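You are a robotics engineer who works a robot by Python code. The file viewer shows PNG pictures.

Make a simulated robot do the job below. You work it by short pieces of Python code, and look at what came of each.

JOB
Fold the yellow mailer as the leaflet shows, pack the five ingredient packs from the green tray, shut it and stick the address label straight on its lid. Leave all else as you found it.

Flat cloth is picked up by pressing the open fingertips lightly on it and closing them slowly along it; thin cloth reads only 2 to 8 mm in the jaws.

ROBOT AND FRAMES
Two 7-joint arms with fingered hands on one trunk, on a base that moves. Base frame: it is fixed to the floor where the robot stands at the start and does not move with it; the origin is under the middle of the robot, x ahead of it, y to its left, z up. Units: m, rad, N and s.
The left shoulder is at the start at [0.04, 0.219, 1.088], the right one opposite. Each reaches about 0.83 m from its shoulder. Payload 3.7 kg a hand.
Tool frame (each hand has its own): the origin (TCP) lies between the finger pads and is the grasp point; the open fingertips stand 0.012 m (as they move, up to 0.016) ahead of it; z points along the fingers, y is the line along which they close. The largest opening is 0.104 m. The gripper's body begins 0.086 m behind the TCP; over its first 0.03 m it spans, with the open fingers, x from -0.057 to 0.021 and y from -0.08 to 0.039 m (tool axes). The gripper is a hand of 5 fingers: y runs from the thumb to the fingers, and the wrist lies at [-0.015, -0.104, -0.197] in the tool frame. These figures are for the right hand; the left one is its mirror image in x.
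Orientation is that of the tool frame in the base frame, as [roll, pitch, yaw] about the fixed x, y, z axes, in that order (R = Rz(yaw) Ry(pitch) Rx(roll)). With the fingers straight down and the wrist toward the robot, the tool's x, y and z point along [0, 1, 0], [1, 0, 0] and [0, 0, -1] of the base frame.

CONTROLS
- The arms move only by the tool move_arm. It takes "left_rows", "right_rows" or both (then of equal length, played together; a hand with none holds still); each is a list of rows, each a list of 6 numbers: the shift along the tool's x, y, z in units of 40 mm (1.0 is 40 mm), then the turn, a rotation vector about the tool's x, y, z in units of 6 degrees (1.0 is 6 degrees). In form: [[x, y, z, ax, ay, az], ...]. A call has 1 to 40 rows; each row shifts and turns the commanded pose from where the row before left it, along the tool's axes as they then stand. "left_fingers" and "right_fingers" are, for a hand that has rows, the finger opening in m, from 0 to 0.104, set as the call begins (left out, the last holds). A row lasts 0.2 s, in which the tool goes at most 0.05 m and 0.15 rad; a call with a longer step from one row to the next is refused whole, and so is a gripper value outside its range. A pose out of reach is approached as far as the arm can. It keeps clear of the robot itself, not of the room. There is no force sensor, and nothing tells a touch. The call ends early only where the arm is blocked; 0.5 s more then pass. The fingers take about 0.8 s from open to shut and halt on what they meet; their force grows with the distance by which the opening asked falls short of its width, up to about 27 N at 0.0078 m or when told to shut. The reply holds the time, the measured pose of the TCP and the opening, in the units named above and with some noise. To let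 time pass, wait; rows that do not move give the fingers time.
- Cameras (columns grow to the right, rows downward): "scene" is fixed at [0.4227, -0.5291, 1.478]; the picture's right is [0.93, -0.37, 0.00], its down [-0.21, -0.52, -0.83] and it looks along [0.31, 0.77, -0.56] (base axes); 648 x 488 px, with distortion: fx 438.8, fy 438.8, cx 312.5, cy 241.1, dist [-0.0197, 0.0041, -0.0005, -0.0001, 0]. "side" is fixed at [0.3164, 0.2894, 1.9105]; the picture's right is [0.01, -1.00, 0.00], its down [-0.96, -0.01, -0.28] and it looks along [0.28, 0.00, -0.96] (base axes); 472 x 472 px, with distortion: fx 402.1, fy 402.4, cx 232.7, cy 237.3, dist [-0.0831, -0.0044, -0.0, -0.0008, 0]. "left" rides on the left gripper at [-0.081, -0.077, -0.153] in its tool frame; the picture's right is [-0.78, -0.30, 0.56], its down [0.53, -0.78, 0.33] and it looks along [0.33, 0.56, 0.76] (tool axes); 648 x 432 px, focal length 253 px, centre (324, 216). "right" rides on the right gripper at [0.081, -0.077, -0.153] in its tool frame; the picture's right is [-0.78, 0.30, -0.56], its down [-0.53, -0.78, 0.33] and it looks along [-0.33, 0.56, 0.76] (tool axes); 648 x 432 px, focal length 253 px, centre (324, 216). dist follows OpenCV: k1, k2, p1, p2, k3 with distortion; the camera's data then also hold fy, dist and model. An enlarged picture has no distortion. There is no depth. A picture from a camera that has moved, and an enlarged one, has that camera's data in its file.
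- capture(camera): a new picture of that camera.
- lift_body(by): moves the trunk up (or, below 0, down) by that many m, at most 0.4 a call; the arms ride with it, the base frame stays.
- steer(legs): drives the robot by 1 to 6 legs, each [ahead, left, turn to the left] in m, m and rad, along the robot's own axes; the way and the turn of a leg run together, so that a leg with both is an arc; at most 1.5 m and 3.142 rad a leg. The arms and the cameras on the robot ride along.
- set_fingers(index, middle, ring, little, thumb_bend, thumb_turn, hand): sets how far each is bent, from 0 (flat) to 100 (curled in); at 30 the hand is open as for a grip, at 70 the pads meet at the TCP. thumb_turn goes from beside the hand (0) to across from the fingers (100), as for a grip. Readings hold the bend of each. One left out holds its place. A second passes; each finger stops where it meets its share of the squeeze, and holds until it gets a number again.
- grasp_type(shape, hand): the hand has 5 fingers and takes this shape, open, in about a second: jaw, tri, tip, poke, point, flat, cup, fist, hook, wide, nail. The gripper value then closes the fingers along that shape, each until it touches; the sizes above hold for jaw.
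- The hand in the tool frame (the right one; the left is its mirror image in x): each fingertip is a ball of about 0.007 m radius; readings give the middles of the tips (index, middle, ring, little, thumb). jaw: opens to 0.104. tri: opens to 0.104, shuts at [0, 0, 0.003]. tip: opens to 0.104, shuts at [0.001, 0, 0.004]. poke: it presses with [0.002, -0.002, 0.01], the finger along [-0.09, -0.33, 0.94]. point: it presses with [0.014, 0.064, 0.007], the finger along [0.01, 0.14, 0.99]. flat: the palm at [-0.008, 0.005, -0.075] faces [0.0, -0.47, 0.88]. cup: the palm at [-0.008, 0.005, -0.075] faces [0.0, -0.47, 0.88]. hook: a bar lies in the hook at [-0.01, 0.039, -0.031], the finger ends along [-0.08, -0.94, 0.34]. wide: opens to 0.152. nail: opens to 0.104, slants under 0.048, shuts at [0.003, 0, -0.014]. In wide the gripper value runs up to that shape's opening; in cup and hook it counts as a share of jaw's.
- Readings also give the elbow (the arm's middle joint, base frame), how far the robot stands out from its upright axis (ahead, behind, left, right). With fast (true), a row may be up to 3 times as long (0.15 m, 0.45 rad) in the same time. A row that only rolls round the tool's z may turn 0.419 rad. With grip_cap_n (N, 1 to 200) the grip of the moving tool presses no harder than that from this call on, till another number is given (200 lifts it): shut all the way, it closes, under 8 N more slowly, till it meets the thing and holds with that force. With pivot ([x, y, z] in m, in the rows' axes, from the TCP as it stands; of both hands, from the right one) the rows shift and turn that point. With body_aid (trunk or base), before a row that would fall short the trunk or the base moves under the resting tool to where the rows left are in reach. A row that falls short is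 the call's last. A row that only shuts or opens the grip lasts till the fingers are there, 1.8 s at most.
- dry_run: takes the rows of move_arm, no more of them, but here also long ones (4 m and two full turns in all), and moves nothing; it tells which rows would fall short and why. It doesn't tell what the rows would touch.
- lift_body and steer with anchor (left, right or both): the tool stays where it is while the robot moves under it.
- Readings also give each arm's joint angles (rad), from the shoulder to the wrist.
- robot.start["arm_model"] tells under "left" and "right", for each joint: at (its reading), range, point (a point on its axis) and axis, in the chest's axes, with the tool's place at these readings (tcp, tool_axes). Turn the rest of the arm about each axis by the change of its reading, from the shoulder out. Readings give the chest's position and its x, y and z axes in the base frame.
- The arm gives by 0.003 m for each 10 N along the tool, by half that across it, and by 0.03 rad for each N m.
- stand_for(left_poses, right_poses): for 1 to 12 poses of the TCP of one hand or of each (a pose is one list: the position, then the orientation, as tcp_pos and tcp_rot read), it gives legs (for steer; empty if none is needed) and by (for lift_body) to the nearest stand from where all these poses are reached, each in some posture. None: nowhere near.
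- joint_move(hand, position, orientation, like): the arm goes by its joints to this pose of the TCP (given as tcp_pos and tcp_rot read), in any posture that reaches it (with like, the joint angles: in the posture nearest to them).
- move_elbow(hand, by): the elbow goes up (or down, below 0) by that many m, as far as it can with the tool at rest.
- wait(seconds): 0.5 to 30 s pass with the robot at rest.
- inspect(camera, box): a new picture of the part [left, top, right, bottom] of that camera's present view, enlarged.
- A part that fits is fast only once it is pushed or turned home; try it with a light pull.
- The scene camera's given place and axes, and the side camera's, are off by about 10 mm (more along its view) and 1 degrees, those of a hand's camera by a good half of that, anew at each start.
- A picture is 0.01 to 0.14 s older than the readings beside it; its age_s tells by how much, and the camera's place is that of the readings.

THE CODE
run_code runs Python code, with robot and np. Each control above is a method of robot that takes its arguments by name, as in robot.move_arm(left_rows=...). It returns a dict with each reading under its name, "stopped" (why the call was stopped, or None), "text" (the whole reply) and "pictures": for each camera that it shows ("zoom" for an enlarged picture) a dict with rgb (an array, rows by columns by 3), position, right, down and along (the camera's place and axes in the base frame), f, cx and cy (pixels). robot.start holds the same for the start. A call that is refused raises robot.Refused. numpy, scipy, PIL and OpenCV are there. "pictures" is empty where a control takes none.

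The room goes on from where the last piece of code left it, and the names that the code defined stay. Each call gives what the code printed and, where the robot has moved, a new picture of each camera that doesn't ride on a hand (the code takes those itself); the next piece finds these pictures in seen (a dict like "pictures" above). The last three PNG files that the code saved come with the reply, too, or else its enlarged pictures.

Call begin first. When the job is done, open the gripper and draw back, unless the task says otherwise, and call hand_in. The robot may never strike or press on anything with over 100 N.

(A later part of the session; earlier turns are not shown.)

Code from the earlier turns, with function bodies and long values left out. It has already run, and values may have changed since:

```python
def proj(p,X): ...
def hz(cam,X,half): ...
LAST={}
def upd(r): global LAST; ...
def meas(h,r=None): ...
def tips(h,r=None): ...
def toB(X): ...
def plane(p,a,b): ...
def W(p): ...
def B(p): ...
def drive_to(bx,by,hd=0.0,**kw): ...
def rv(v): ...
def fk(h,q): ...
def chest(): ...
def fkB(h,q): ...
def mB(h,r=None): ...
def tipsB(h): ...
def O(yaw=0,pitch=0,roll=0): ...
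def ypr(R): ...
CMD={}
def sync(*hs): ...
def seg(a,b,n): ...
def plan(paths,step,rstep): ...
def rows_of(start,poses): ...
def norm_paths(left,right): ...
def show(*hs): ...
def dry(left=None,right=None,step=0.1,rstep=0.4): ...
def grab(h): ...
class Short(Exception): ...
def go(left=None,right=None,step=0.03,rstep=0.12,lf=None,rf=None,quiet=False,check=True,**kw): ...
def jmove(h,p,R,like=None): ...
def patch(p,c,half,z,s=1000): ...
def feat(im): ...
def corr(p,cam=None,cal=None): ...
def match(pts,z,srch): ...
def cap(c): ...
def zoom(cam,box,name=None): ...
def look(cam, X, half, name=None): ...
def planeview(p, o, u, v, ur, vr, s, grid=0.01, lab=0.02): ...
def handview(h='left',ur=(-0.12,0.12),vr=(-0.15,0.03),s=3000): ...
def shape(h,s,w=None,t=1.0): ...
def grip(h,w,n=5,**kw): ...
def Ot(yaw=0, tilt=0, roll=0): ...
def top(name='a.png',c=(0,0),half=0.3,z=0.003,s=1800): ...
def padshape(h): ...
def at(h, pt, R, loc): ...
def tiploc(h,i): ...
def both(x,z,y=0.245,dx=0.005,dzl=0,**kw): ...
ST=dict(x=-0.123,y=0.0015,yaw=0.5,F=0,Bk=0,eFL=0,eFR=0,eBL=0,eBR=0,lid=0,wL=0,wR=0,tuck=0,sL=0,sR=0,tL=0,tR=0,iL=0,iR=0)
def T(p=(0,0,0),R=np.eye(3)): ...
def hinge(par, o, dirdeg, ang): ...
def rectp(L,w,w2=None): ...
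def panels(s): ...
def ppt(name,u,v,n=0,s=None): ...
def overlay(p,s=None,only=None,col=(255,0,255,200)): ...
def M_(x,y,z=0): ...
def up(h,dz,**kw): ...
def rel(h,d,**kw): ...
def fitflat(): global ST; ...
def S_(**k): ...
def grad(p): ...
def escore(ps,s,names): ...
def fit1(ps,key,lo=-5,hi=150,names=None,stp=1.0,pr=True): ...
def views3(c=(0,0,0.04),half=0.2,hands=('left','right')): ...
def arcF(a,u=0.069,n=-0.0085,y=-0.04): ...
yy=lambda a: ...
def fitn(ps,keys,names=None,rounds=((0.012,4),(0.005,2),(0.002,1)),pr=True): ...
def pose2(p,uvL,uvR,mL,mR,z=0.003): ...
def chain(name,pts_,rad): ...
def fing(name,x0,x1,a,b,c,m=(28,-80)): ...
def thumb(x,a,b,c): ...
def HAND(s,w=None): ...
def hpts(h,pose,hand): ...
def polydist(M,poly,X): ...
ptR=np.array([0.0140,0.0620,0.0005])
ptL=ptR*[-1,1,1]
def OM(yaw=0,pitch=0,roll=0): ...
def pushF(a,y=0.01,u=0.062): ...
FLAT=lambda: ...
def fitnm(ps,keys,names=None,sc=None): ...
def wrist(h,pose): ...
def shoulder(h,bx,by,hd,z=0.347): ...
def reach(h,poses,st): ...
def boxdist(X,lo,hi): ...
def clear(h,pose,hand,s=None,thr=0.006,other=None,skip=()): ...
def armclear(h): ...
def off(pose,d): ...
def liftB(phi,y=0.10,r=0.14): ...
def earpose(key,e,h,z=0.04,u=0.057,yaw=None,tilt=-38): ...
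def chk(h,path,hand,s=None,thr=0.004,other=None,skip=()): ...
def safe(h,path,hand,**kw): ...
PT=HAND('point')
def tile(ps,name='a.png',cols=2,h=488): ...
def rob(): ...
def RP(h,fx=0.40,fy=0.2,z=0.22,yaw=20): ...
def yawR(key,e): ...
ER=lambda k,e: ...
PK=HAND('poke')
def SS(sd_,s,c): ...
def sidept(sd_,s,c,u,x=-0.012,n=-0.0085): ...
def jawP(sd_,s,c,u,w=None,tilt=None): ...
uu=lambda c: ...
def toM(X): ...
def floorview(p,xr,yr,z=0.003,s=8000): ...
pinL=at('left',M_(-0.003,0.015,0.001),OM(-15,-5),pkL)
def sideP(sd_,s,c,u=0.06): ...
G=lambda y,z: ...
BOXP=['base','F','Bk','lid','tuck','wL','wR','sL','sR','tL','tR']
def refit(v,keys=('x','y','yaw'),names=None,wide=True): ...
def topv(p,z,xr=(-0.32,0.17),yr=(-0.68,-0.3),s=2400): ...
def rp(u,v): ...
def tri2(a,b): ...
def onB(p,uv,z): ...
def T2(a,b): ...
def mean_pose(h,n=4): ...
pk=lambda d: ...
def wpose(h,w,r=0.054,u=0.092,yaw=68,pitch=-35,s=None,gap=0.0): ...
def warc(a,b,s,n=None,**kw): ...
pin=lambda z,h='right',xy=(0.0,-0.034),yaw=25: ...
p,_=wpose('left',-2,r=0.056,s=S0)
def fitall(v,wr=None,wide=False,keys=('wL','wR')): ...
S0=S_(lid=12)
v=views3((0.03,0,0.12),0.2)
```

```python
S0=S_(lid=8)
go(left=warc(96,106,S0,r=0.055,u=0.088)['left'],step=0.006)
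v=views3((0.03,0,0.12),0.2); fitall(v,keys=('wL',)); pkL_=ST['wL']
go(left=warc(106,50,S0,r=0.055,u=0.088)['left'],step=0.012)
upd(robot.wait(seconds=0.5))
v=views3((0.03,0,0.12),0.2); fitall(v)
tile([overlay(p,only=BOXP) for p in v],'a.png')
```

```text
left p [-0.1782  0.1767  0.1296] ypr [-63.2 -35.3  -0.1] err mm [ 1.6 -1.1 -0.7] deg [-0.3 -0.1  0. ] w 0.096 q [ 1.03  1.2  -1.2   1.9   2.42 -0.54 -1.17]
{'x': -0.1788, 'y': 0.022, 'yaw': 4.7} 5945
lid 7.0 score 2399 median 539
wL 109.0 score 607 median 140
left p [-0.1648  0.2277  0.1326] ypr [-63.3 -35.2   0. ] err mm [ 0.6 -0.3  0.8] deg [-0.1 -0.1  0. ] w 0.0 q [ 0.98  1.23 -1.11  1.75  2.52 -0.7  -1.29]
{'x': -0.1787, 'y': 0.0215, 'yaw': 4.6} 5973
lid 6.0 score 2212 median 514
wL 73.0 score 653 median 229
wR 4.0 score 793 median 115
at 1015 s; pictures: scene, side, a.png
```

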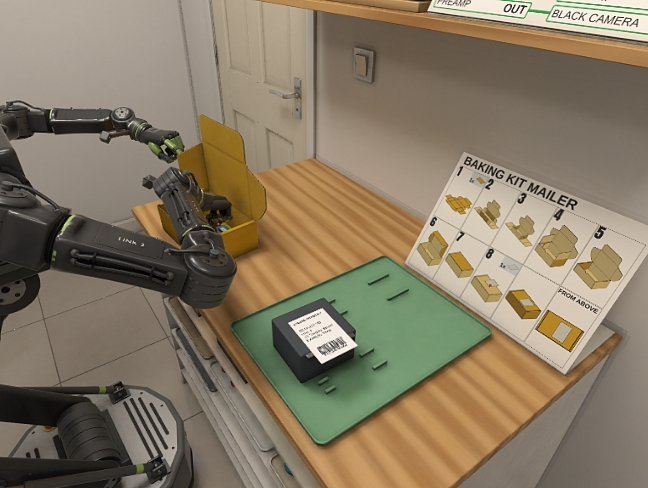

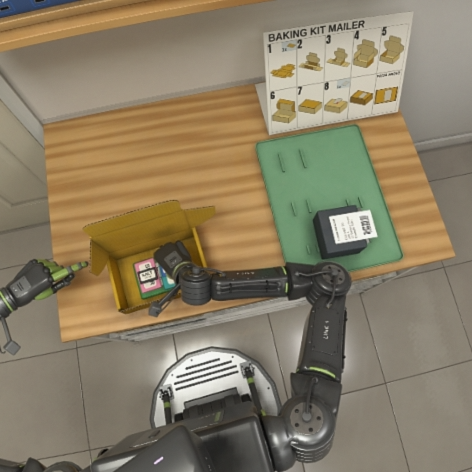

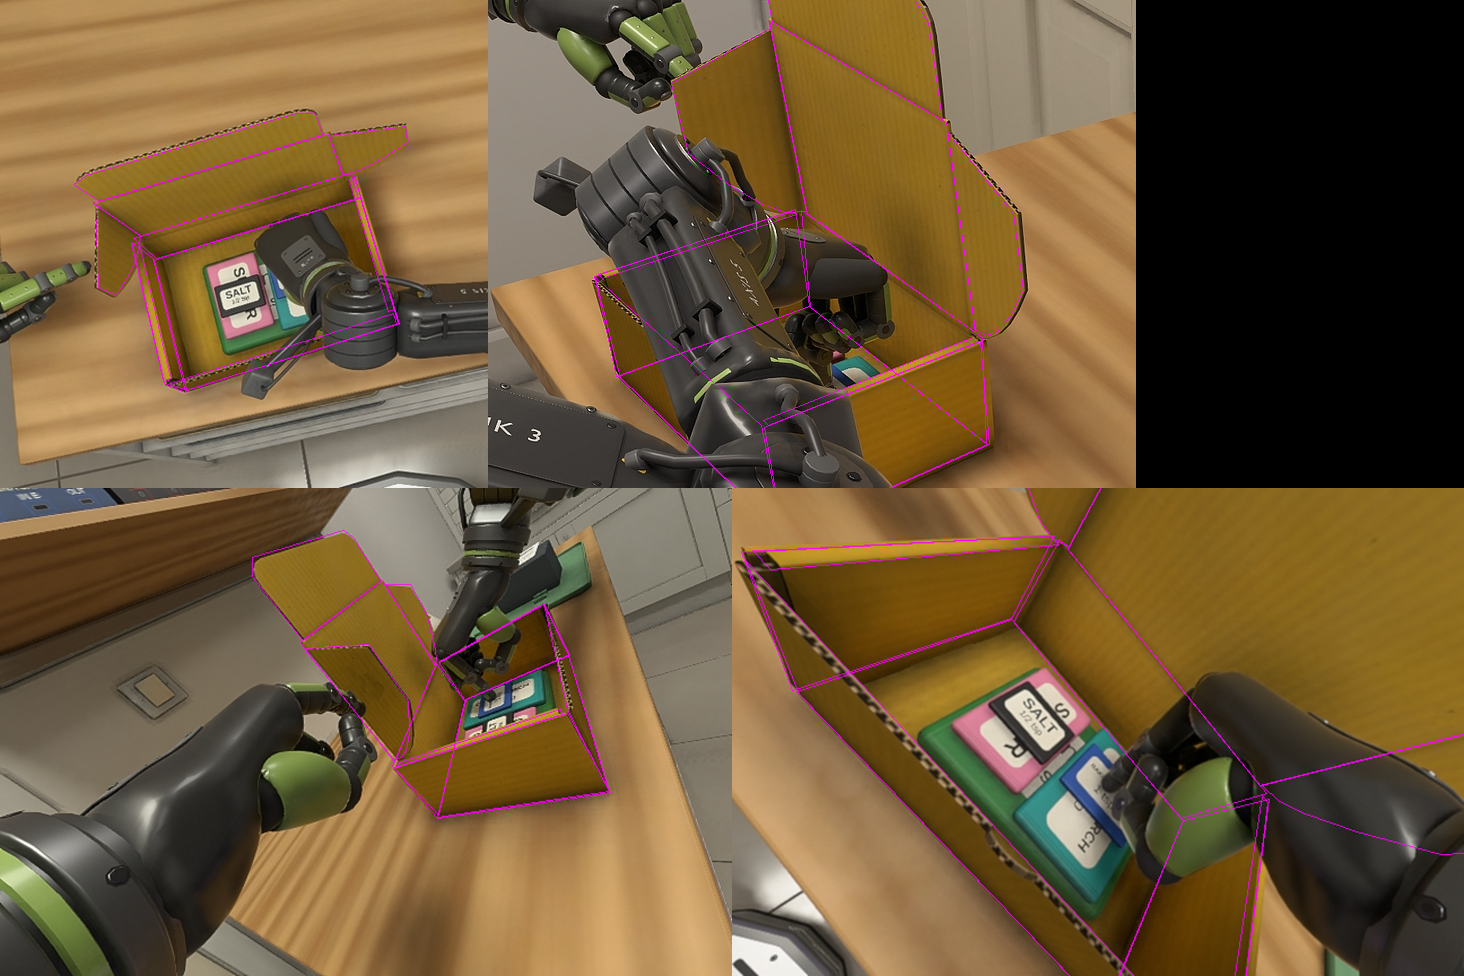

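```python
S0=S_(lid=6)
go(left=warc(50,117,S0,r=0.055,u=0.088)['left'],step=0.008)
v=views3((0.03,0,0.12),0.2); fitall(v,keys=('wL',))
go(left=warc(117,60,S0,r=0.055,u=0.088)['left'],step=0.012)
upd(robot.wait(seconds=0.5))
v=views3((0.03,0,0.12),0.2); fitall(v)
tile([overlay(p,only=BOXP) for p in v],'a.png')
```

```text
left p [-0.1722  0.1662  0.1336] ypr [-63.  -35.3  -0.1] err mm [ 1.1 -1.4  1.1] deg [-0.3 -0.   0.2] w 0.096 q [ 1.06  1.17 -1.22  1.88  2.38 -0.52 -1.12]
{'x': -0.1787, 'y': 0.0214, 'yaw': 4.6} 5887
lid 6.0 score 2280 median 495
wL 119.0 score 647 median 97
left p [-0.1688  0.2191  0.1338] ypr [-63.1 -35.2   0. ] err mm [-0.7 -1.3  0.8] deg [-0.2 -0.1  0.2] w 0.0 q [ 0.98  1.23 -1.11  1.78  2.51 -0.68 -1.27]
{'x': -0.1789, 'y': 0.0216, 'yaw': 4.7} 6041
lid 5.0 score 2302 median 478
wL 81.0 score 713 median 236
wR 3.0 score 792 median 132
at 1021 s; pictures: scene, side, a.png
```

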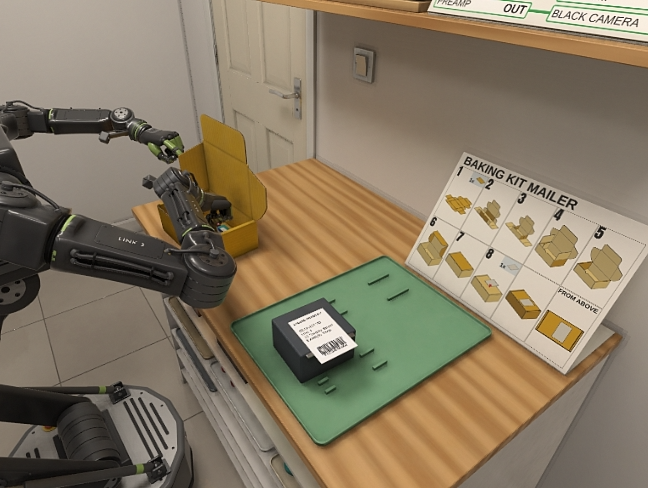

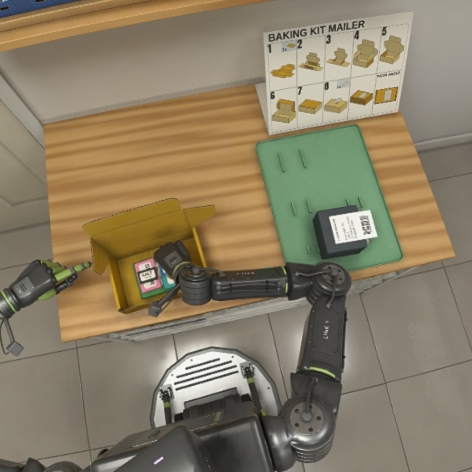

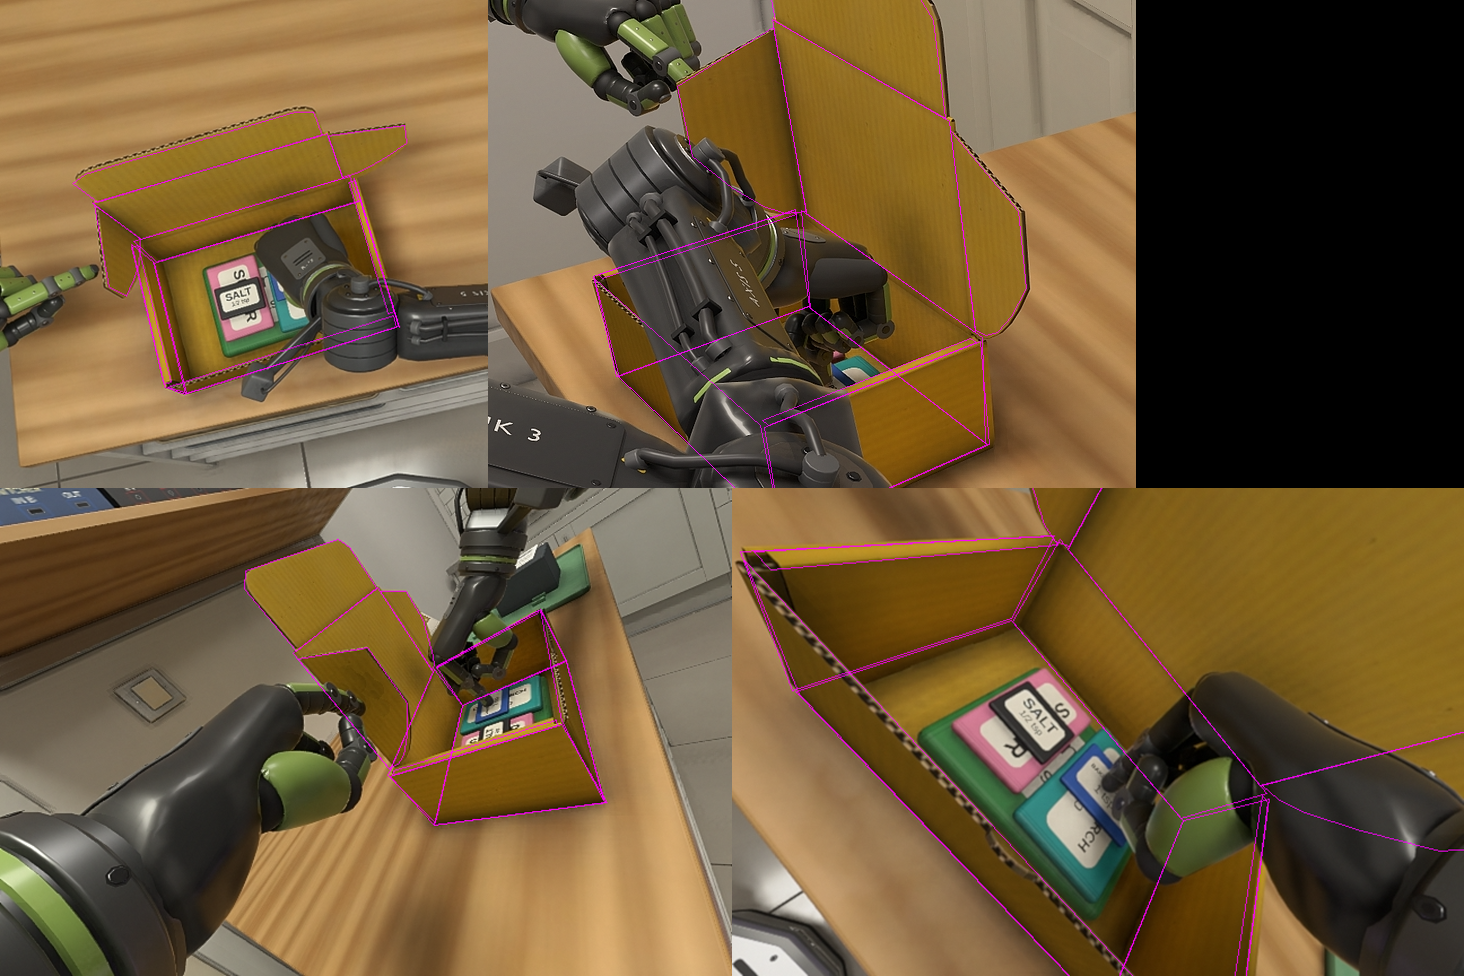

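```python
go(left=[off(CMD['left'],(-0.03,0.04,0.02)),(M_(-0.12,0.24,0.19),OM(-25,-5))])
rel('right',(0,0,0.02),step=0.006)
safe('right',[off(CMD['right'],(-0.015,0,0.08)),(M_(-0.08,-0.24,0.19),OM(35,-15))],PK)
shape('left','poke',None,t=0); shape('right','point',None,t=0.5)
v=views3((0.0,0,0.08),0.18); fitall(v)
pinL=lambda z,xy=(0.0,0.037): pin(z,'left',xy,-12)
print(clear('left',pinL(0.03),PK,thr=0.02))
safe('left',[pinL(0.17,(-0.05,0.06)),pinL(0.10,(-0.01,0.037)),pinL(0.048)],PK)
v=views3((0.0,0,0.08),0.18)
tile([overlay(p,only=BOXP) for p in v],'a.png')
```

```text
Traceback (most recent call last):
  File "code147", line 1, in <module>
    go(left=[off(CMD['left'],(-0.03,0.04,0.02)),(M_(-0.12,0.24,0.19),OM(-25,-5))])
    ~~^^^^^^^^^^^^^^^^^^^^^^^^^^^^^^^^^^^^^^^^^^^^^^^^^^^^^^^^^^^^^^^^^^^^^^^^^^^^
  File "code15", line 10, in go
    if bad or 'every row is in reach' not in r['text']: raise Short('NOT MOVED (%d rows) '%len(idx)+' | '.join(bad)+('' if bad else r['text']))
                                                        ^^^^^^^^^^^^^^^^^^^^^^^^^^^^^^^^^^^^^^^^^^^^^^^^^^^^^^^^^^^^^^^^^^^^^^^^^^^^^^^^^^^^^^^
Short: NOT MOVED (10 rows) left hand would fall short: row 9, 10 (row 9: joint 4 at its end (1 is at the shoulder); short by 0.003 m and 0.017 rad; the last pose is in reach with the trunk moved by -0.05 m; with body_aid the robot looks for a place from which the rows are in reach)
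at 1021 s; pictures: scene, side
```

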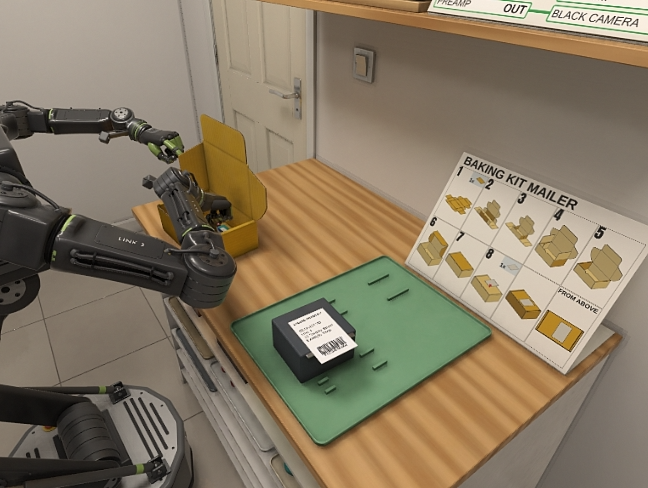

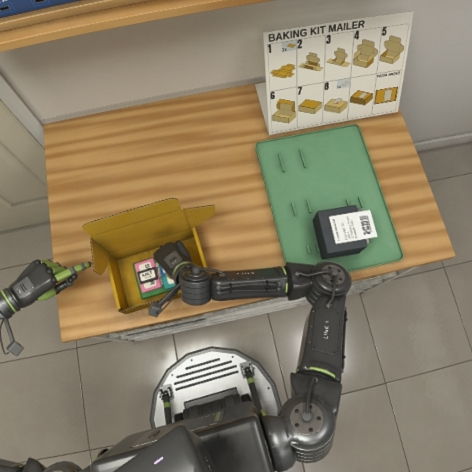

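```python
go(left=off(CMD['left'],(0.0,0.05,0.02)))
rel('right',(0,0,0.02),step=0.006)
safe('right',[off(CMD['right'],(-0.01,0,0.08)),(M_(-0.04,-0.26,0.17),OM(45,-20))],PK)
drive_to(-0.68,-0.015,np.radians(3.5)); sync()
shape('left','poke',None,t=0); shape('right','point',None,t=0.5)
v=views3((0.0,0,0.08),0.18); fitall(v)
pinL=lambda z,xy=(0.0,0.037): pin(z,'left',xy,-12)
print(clear('left',pinL(0.03),PK,thr=0.02))
safe('left',[(M_(-0.07,0.2,0.16),OM(-35,-15)),pinL(0.15,(-0.065,0.06)),pinL(0.10,(-0.01,0.037)),pinL(0.048)],PK)
v=views3((0.0,0,0.08),0.18)
tile([overlay(p,only=BOXP) for p in v],'a.png')
```

```text
left p [-0.1735  0.2689  0.1535] ypr [-63.2 -35.3  -0. ] err mm [-1.3 -1.3  0.5] deg [-0.3 -0.1  0.1] w 0.0 q [ 0.96  1.3  -1.03  1.7   2.59 -0.83 -1.33]
right p [-0.1696 -0.0081  0.0545] ypr [25.  -5.   0.1] err mm [0.7 1.4 1.6] deg [ 0.1  0.  -0. ] w 0.0 q [ 1.1   0.57 -1.31  2.06  0.59 -1.35  1.03]
right p [-0.1972 -0.2421  0.1678] ypr [ 49.6 -19.7   0.2] err mm [ 0.4 -1.3 -2.2] deg [-0.1  0.3 -0. ] w 0.0 q [ 0.98  1.54 -0.98  2.13  1.89 -0.63 -0.4 ]
robot at [-0.6793 -0.0162] 3.1546298146691165
{'x': -0.178, 'y': 0.0206, 'yaw': 5.1} 7865
lid 4.5 score 2769 median 621
wL 81.0 score 792 median 285
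wR 6.0 score 984 median 208
th1/F:15
left p [-0.183   0.0623  0.0527] ypr [-7.  -5.1  0.2] err mm [-0.7  2.6  1.8] deg [ 0.2 -0.1 -0.1] w 0.0 q [ 1.22  0.55 -1.43  1.95  0.58 -1.37  1.24]
at 1036 s; pictures: scene, side, a.png
```

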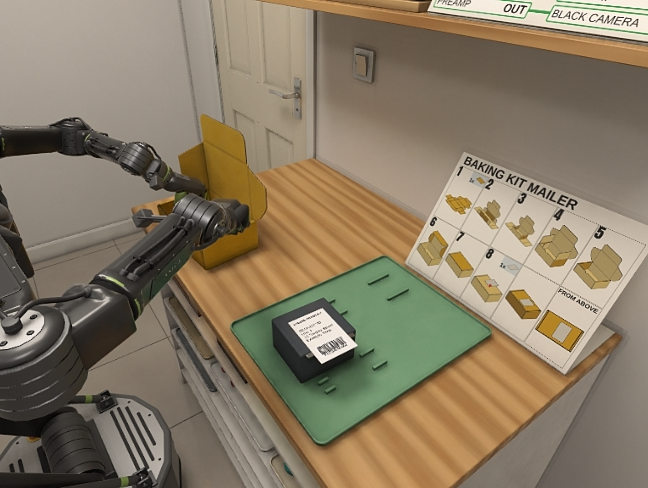

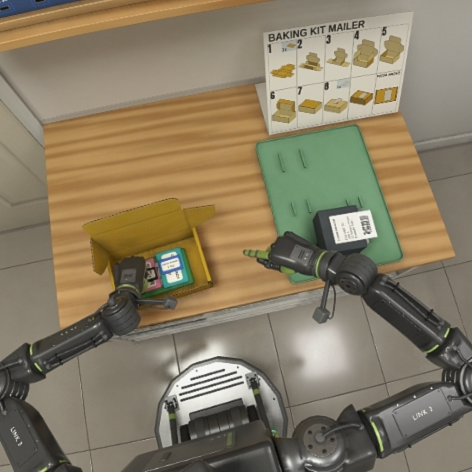

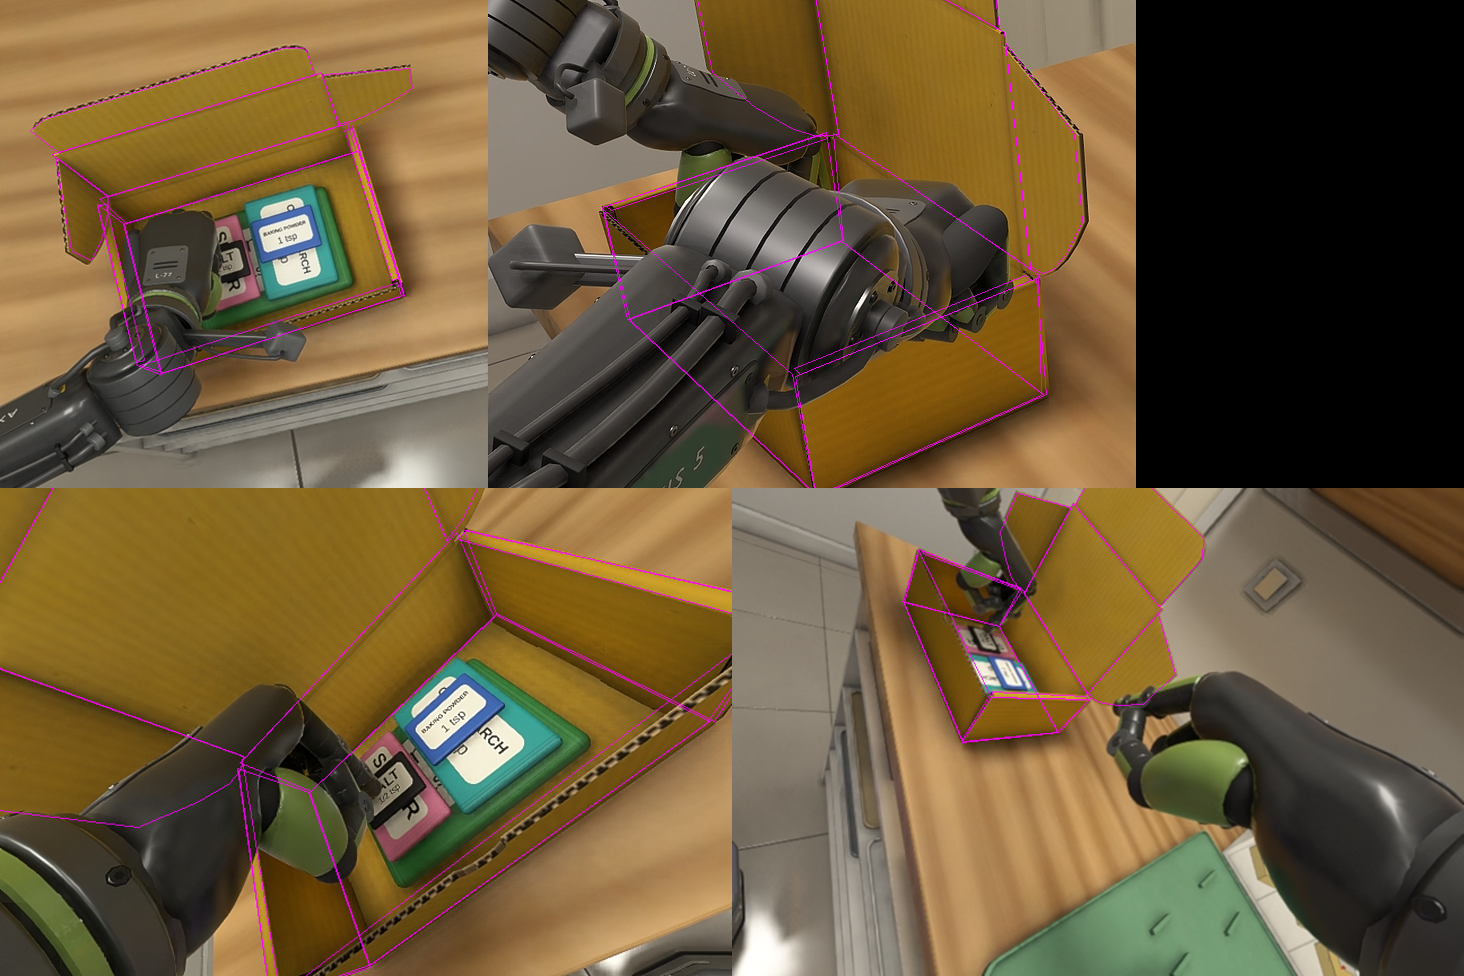

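```python
S0=dict(ST)
p,_=wpose('right',-12,r=0.056,s=S0)
safe('right',[off(p,(-0.05,-0.09,0.02)),off(p,(0,-0.05,0)),off(p,(0,-0.035,0))],PT,thr=0.003)
go(left=pinL(0.026),step=0.005)
print(toM(tipsB('left')[0]))
go(right=p,step=0.012)
go(right=warc(-12,30,S0,r=0.056)['right']+warc(30,58,S_(lid=ST['lid']+6),r=0.056)['right'],step=0.008)
v=views3((0.03,0,0.12),0.2); fitall(v); armclear('right')
print((np.linalg.inv(panels(ST)['wR'][0])@np.r_[tipsB('right')[0],1]).round(4))
tile([overlay(p,only=BOXP) for p in v],'a.png')
```

```text
right p [-0.0625 -0.2225  0.1389] ypr [ 73.  -34.8   0. ] err mm [ 1.5 -1.7 -0.8] deg [-0.2  0.1 -0.1] w 0.0 q [ 1.11  0.78 -0.9   0.97  2.32 -1.21 -1.36]
left p [-0.1804  0.0614  0.0419] ypr [-6.8 -6.  -0.3] err mm [ 1.9  1.8 13. ] deg [-0.4 -1.   0.1] w 0.0 q [ 1.19  0.55 -1.44  1.94  0.54 -1.34  1.25]
[-0.0009  0.0391  0.0403]
right p [-0.065  -0.1876  0.139 ] ypr [ 73.  -34.8   0.1] err mm [ 2.1 -1.7 -0.7] deg [-0.2  0.1 -0. ] w 0.0 q [ 1.12  0.77 -0.95  1.06  2.32 -1.11 -1.31]
right p [-0.1397 -0.1803  0.1326] ypr [ 72.7 -35.    0.2] err mm [ 0.8 -4.  -0.4] deg [ 0.1  0.2 -0.3] w 0.0 q [ 0.93  0.98 -0.9   1.49  2.33 -0.92 -1.2 ]
{'x': -0.1789, 'y': 0.0206, 'yaw': 4.9} 6038
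lid 18.0 score 2370 median 377
wL 79.0 score 536 median 187
wR 46.0 score 660 median 145
right elbow [-0.457 -0.481  0.216] wrist [-0.183 -0.376  0.234] {'holder': 0.093, 'label': 0.096}
[ 0.0494  0.0961 -0.0085  1.    ]
at 1044 s; pictures: scene, side, a.png
```

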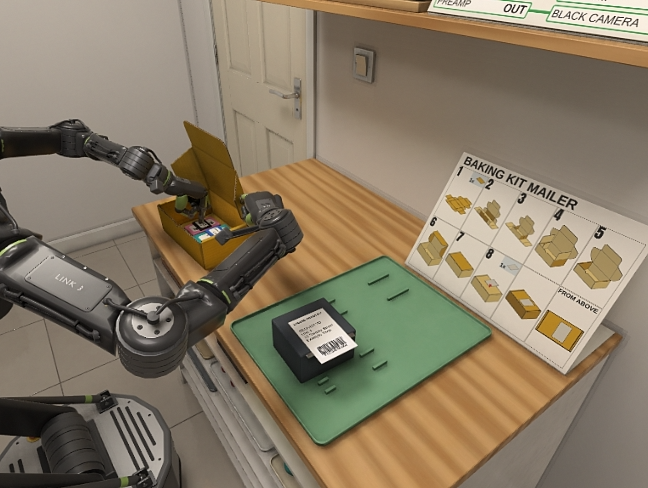

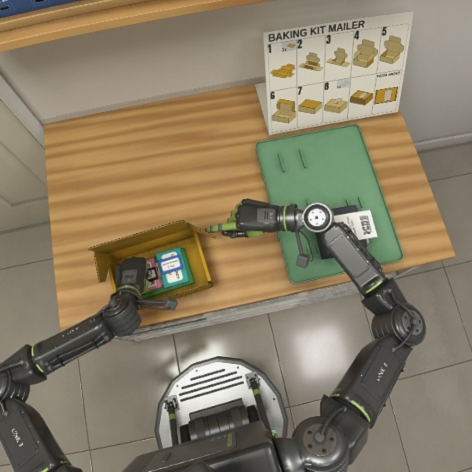

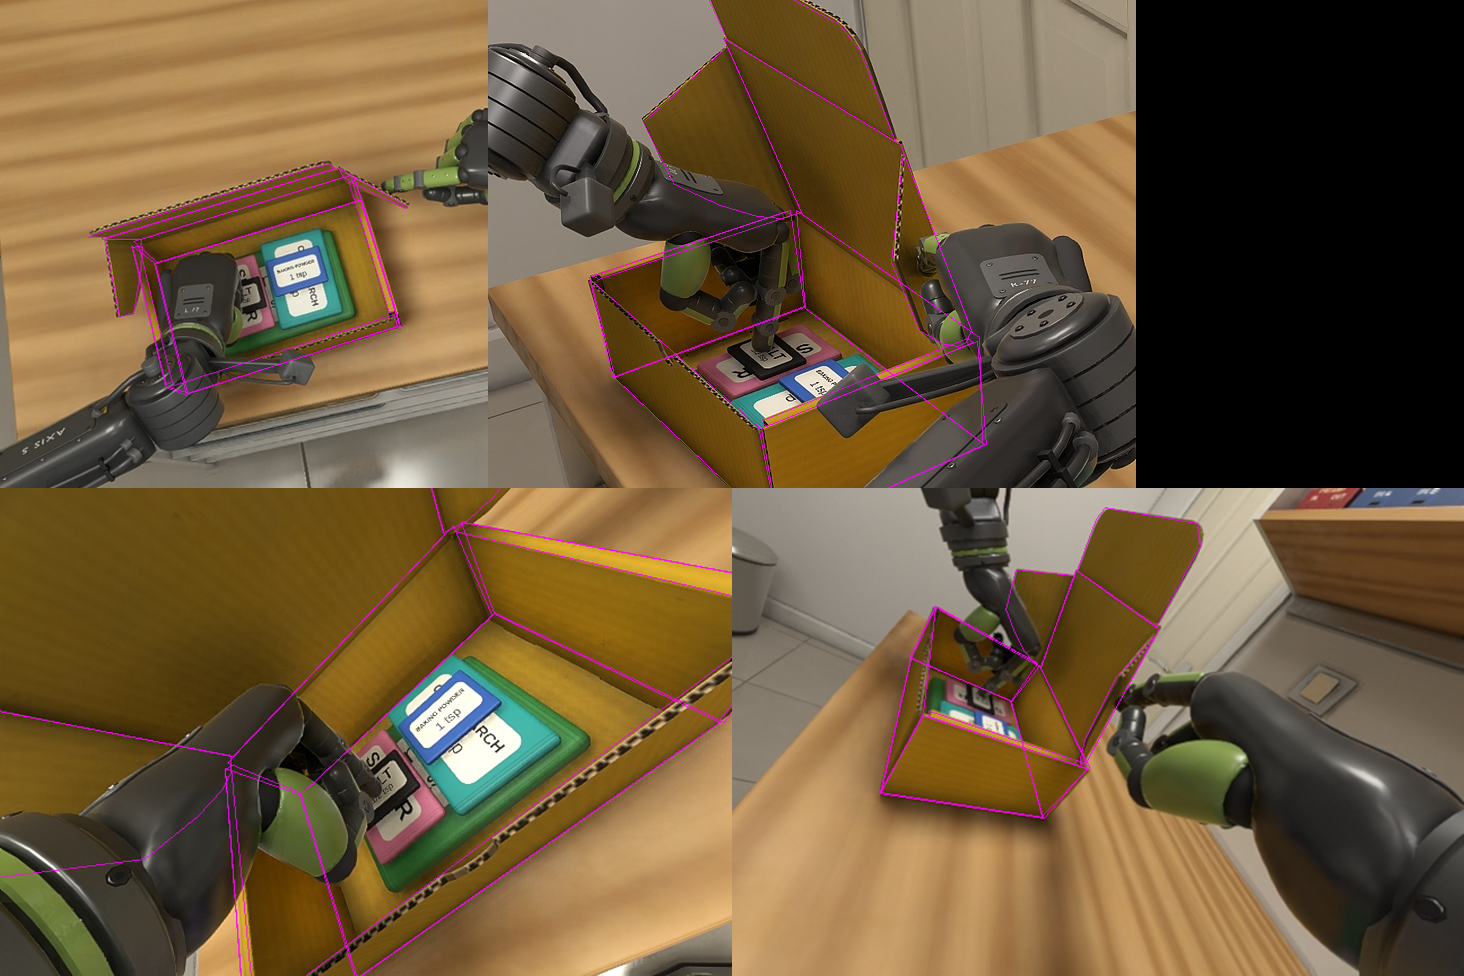

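```python
rel('left',(0,0,0.004),step=0.004)
go(right=warc(48,72,S_(lid=17),r=0.052,u=0.094)['right']+warc(72,100,S_(lid=13),r=0.052)['right'],step=0.008)
v=views3((0.03,0,0.12),0.2); fitall(v)
print((np.linalg.inv(panels(ST)['wR'][0])@np.r_[tipsB('right')[0],1]).round(4))
tile([overlay(p,only=BOXP) for p in v],'a.png')
```

```text
left p [-0.1812  0.0596  0.0417] ypr [-7.1 -5.5 -0.3] err mm [ 1.1 -0.1  8.8] deg [-0.4 -0.5 -0.2] w 0.0 q [ 1.21  0.56 -1.45  1.94  0.56 -1.34  1.26]
right p [-0.1568 -0.1414  0.1283] ypr [ 72.9 -35.    0.1] err mm [ 1.6 -1.3 -0.6] deg [0.  0.1 0. ] w 0.0958 q [ 0.93  0.98 -0.96  1.62  2.27 -0.8  -1.13]
{'x': -0.1811, 'y': 0.0216, 'yaw': 4.2} 5653
lid 10.0 score 2553 median 624
wL 81.0 score 601 median 183
wR 101.0 score 546 median 164
[ 0.0516  0.0881 -0.0119  1.    ]
at 1047 s; pictures: scene, side, a.png
```

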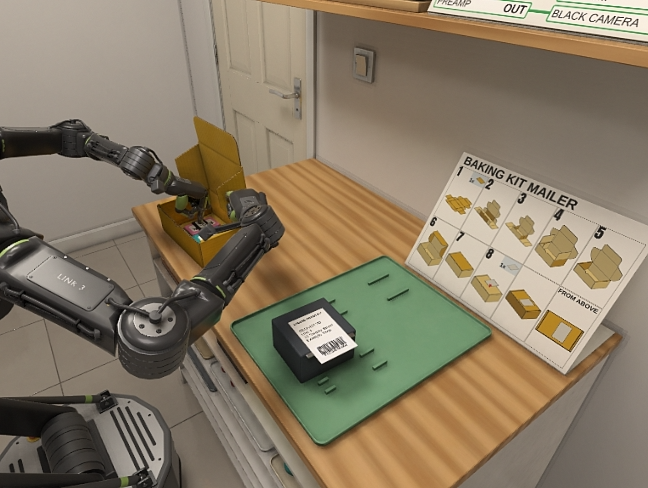

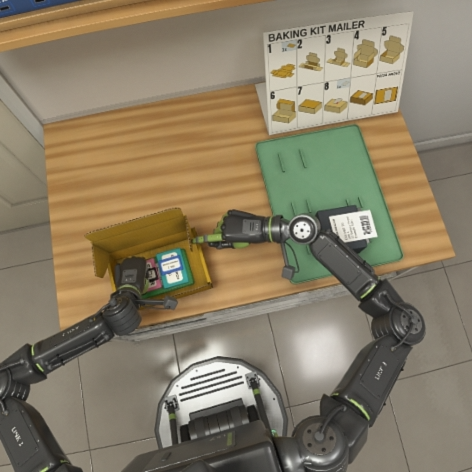

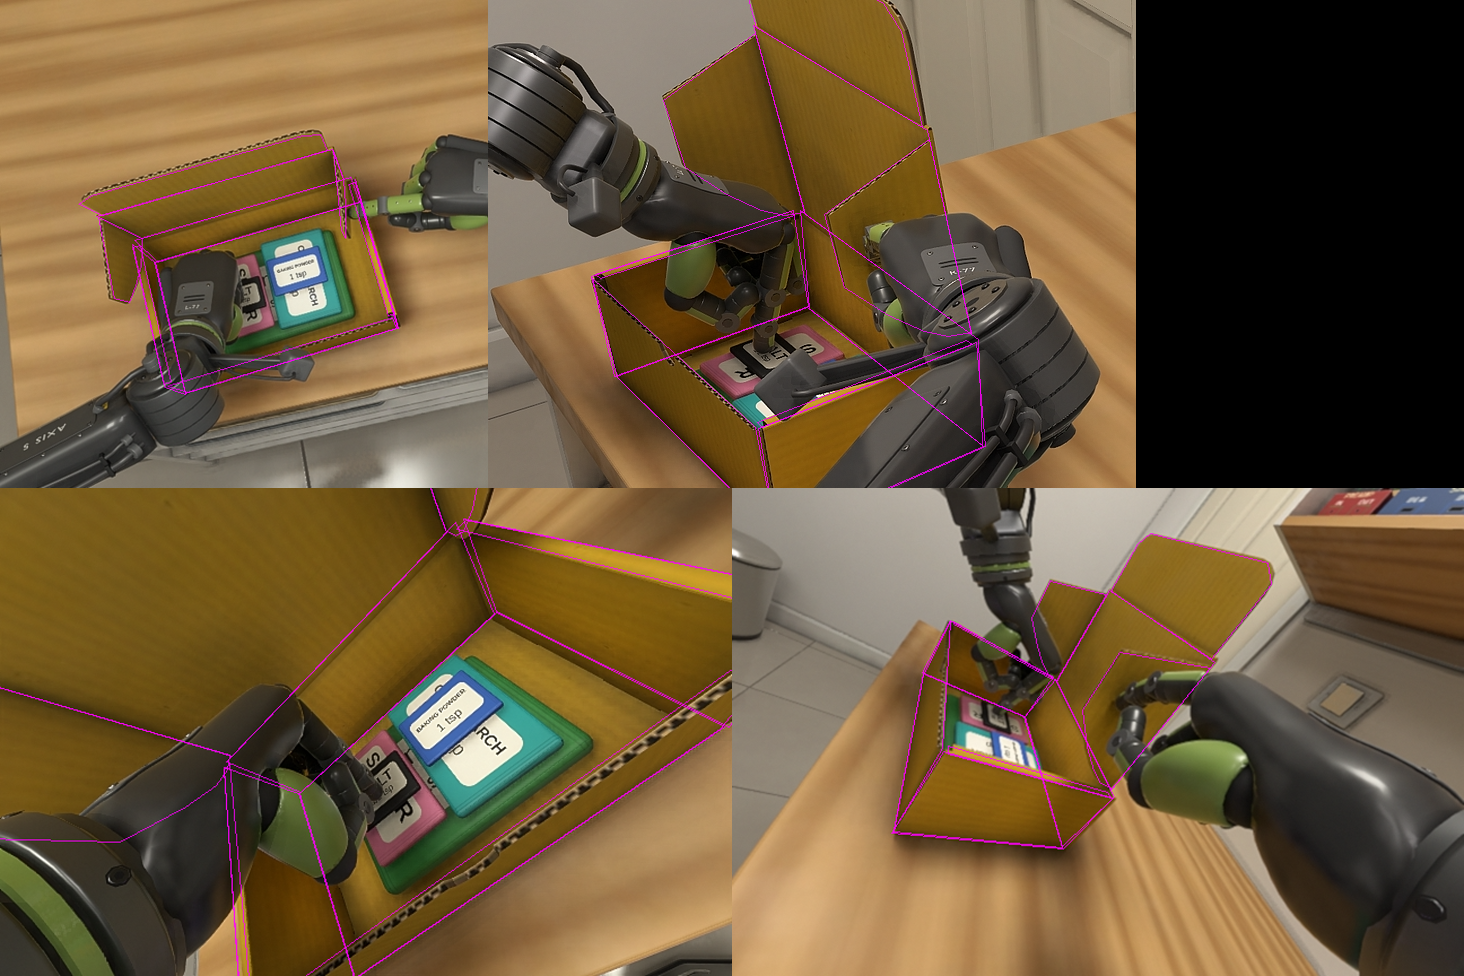

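```python
S0=S_(lid=9)
go(right=warc(99,118,S0,r=0.053,u=0.088)['right'],step=0.006)
v=views3((0.03,0,0.12),0.2); fitall(v,keys=('wR',))
go(right=warc(118,60,S0,r=0.055,u=0.088)['right'],step=0.012)
upd(robot.wait(seconds=0.5))
v=views3((0.03,0,0.12),0.2); fitall(v)
tile([overlay(p,only=BOXP) for p in v],'a.png')
```

```text
right p [-0.1551 -0.124   0.1296] ypr [ 72.3 -35.2  -0.2] err mm [ 0.7 -1.9 -0. ] deg [ 0.2 -0.2 -0. ] w 0.0958 q [ 0.94  0.96 -0.97  1.65  2.23 -0.74 -1.08]
{'x': -0.1809, 'y': 0.021, 'yaw': 4.1} 5853
lid 7.0 score 2527 median 611
wR 116.0 score 530 median 131
right p [-0.1433 -0.1753  0.1295] ypr [ 72.3 -35.1  -0.2] err mm [ 1.4 -1.6 -0.9] deg [ 0.  -0.2  0. ] w 0.0958 q [ 0.92  1.   -0.92  1.52  2.33 -0.88 -1.21]
{'x': -0.1804, 'y': 0.0209, 'yaw': 4.5} 6057
lid 6.0 score 2652 median 617
wL 80.0 score 661 median 241
wR 80.0 score 728 median 159
at 1052 s; pictures: scene, side, a.png
```

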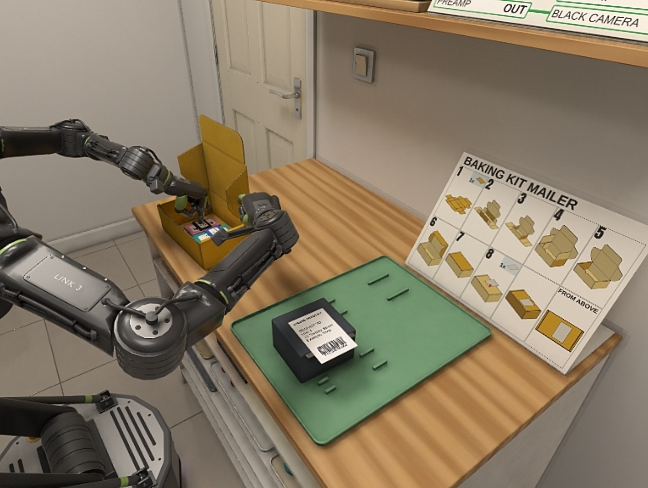

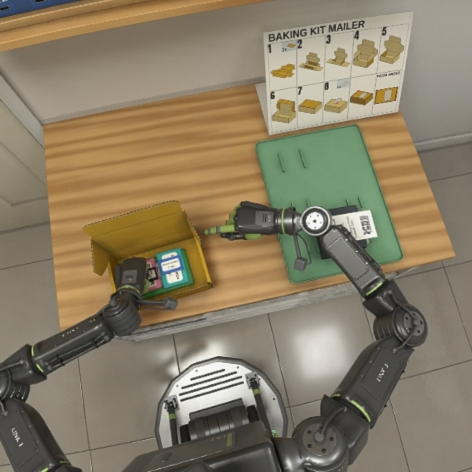

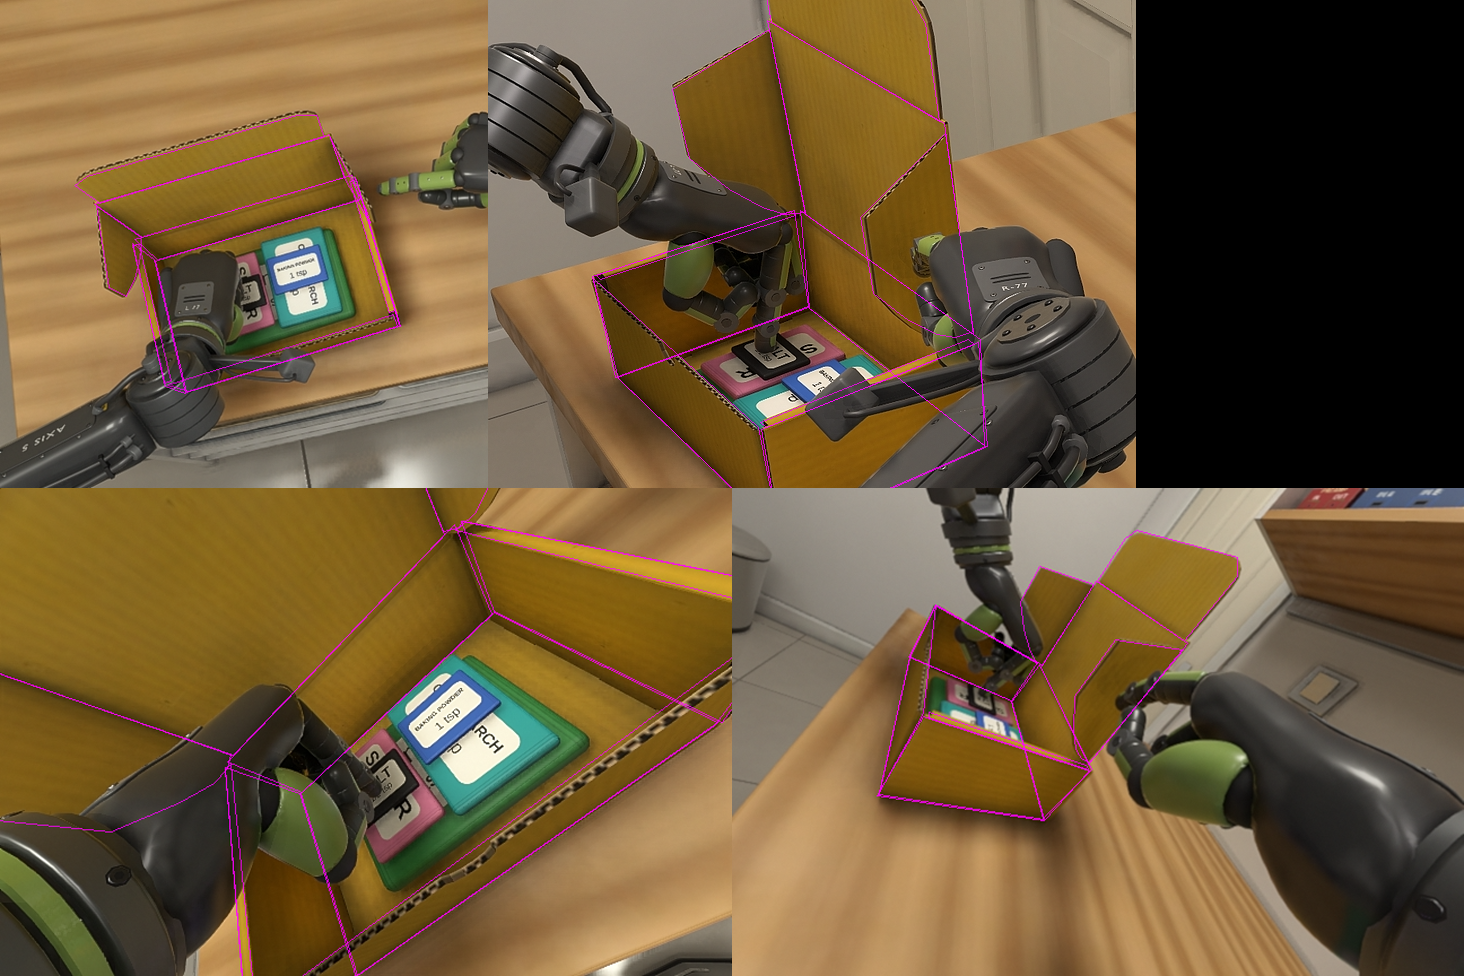

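```python
go(right=off(CMD['right'],(-0.02,-0.06,0.04)))
rel('left',(0,0,0.02),step=0.006)
safe('left',[off(CMD['left'],(-0.02,0,0.07)),off(CMD['left'],(-0.07,0.02,0.10))],PK)
shape('left','point',None,t=0.5)
v=views3((0.03,0,0.12),0.2); fitall(v); refit(v,wide=False)
print(LAST['trunk travel left (down, up)'], B(np.array(LAST['chest position'])))
def Rsup(a=30,roll=20,upp=3):
    R=np.array([[0,0,-1.],[0,1,0],[1,0,0]]).T
    return rv([0,0,np.radians(ST['yaw']-a)])@rv([0,-np.radians(upp),0])@rv([np.radians(roll),0,0])@R
def spose(lid,u=0.128,y=0.0,gap=0,**kw): return at('left',ppt('lid',u,y,0.0085+gap,S_(lid=lid)),Rsup(**kw),ptL)
def tpose(lid,t,r=0.055,y=0.0,pitch=-5,yaw=10,gap=0,roll=0): return at('right',ppt('tuck',r,y,-0.0085-gap,S_(lid=lid,tuck=t)),OM(yaw,pitch,roll),ptR)
for rl in (20,-20):
    sp=spose(6,roll=rl); print(rl,toM(wrist('left',sp)).round(3),toM(sp[0]+sp[1]@[-0.081,-0.077,-0.153]).round(3))
sp=spose(6)
for t in (-10,0,20,40,60,75,90):
    s=S_(lid=6,tuck=max(t,0)); p=tpose(6,t)
    print(t,toM(wrist('right',p)).round(3),'R:',clear('right',p,PT,s,thr=0.012,other=(sp,PT)),'| L:',clear('left',sp,PT,s,thr=0.012))
```

```text
right p [-0.1584 -0.236   0.17  ] ypr [ 72.3 -35.1  -0.3] err mm [ 1.5 -1.  -0.4] deg [ 0.  -0.2 -0. ] w 0.0958 q [ 0.94  1.13 -0.86  1.52  2.43 -1.01 -1.23]
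left p [-0.1831  0.0596  0.0553] ypr [-7. -5.  0.] err mm [-0.8  0.   2.4] deg [ 0.   0.  -0.1] w 0.0 q [ 1.23  0.56 -1.44  1.96  0.59 -1.37  1.25]
left p [-0.2537  0.0746  0.1533] ypr [-7.  -5.1 -0. ] err mm [-0.   0.5  0.4] deg [-0.  -0.1 -0.1] w 0.0 q [ 1.38  0.63 -1.29  2.27  0.83 -1.65  1.33]
{'x': -0.1803, 'y': 0.0212, 'yaw': 4.2} 7441
lid 6.0 score 3278 median 763
wL 80.0 score 677 median 304
wR 79.0 score 793 median 187
{'x': -0.1801, 'y': 0.0203, 'yaw': 4.0} 13219
[-0.379, 0.093] [-0.6781 -0.0153  0.3198]
20 [-0.174 -0.03   0.116] [-0.145 -0.056  0.217]
-20 [-0.189 -0.044  0.229] [-0.126 -0.014  0.312]
-10 [-0.086 -0.06   0.467] R: mid1/tuck:1 idx1/tuck:2 ring1/tuck:5 thT/tuck:6 | L: idxT/lid:0
0 [-0.096 -0.06   0.469] R: idx1/tuck:-6 mid1/tuck:10 | L: idxT/lid:0
20 [-0.115 -0.06   0.467] R: idxT/tuck:0 mid1/tuck:8 ring1/tuck:12 thT/tuck:12 | L: idxT/lid:0
40 [-0.133 -0.06   0.46 ] R: idxT/tuck:0 mid1/tuck:11 | L: idxT/lid:0
60 [-0.147 -0.06   0.446] R: idxT/tuck:0 | L: idxT/lid:0
75 [-0.154 -0.06   0.433] R: idxT/tuck:0 | L: idxT/lid:0
90 [-0.157 -0.06   0.419] R: idxT/tuck:0 | L: idxT/lid:0
at 1058 s; pictures: scene, side, 1537_zoom.png, 1538_zoom.png
```

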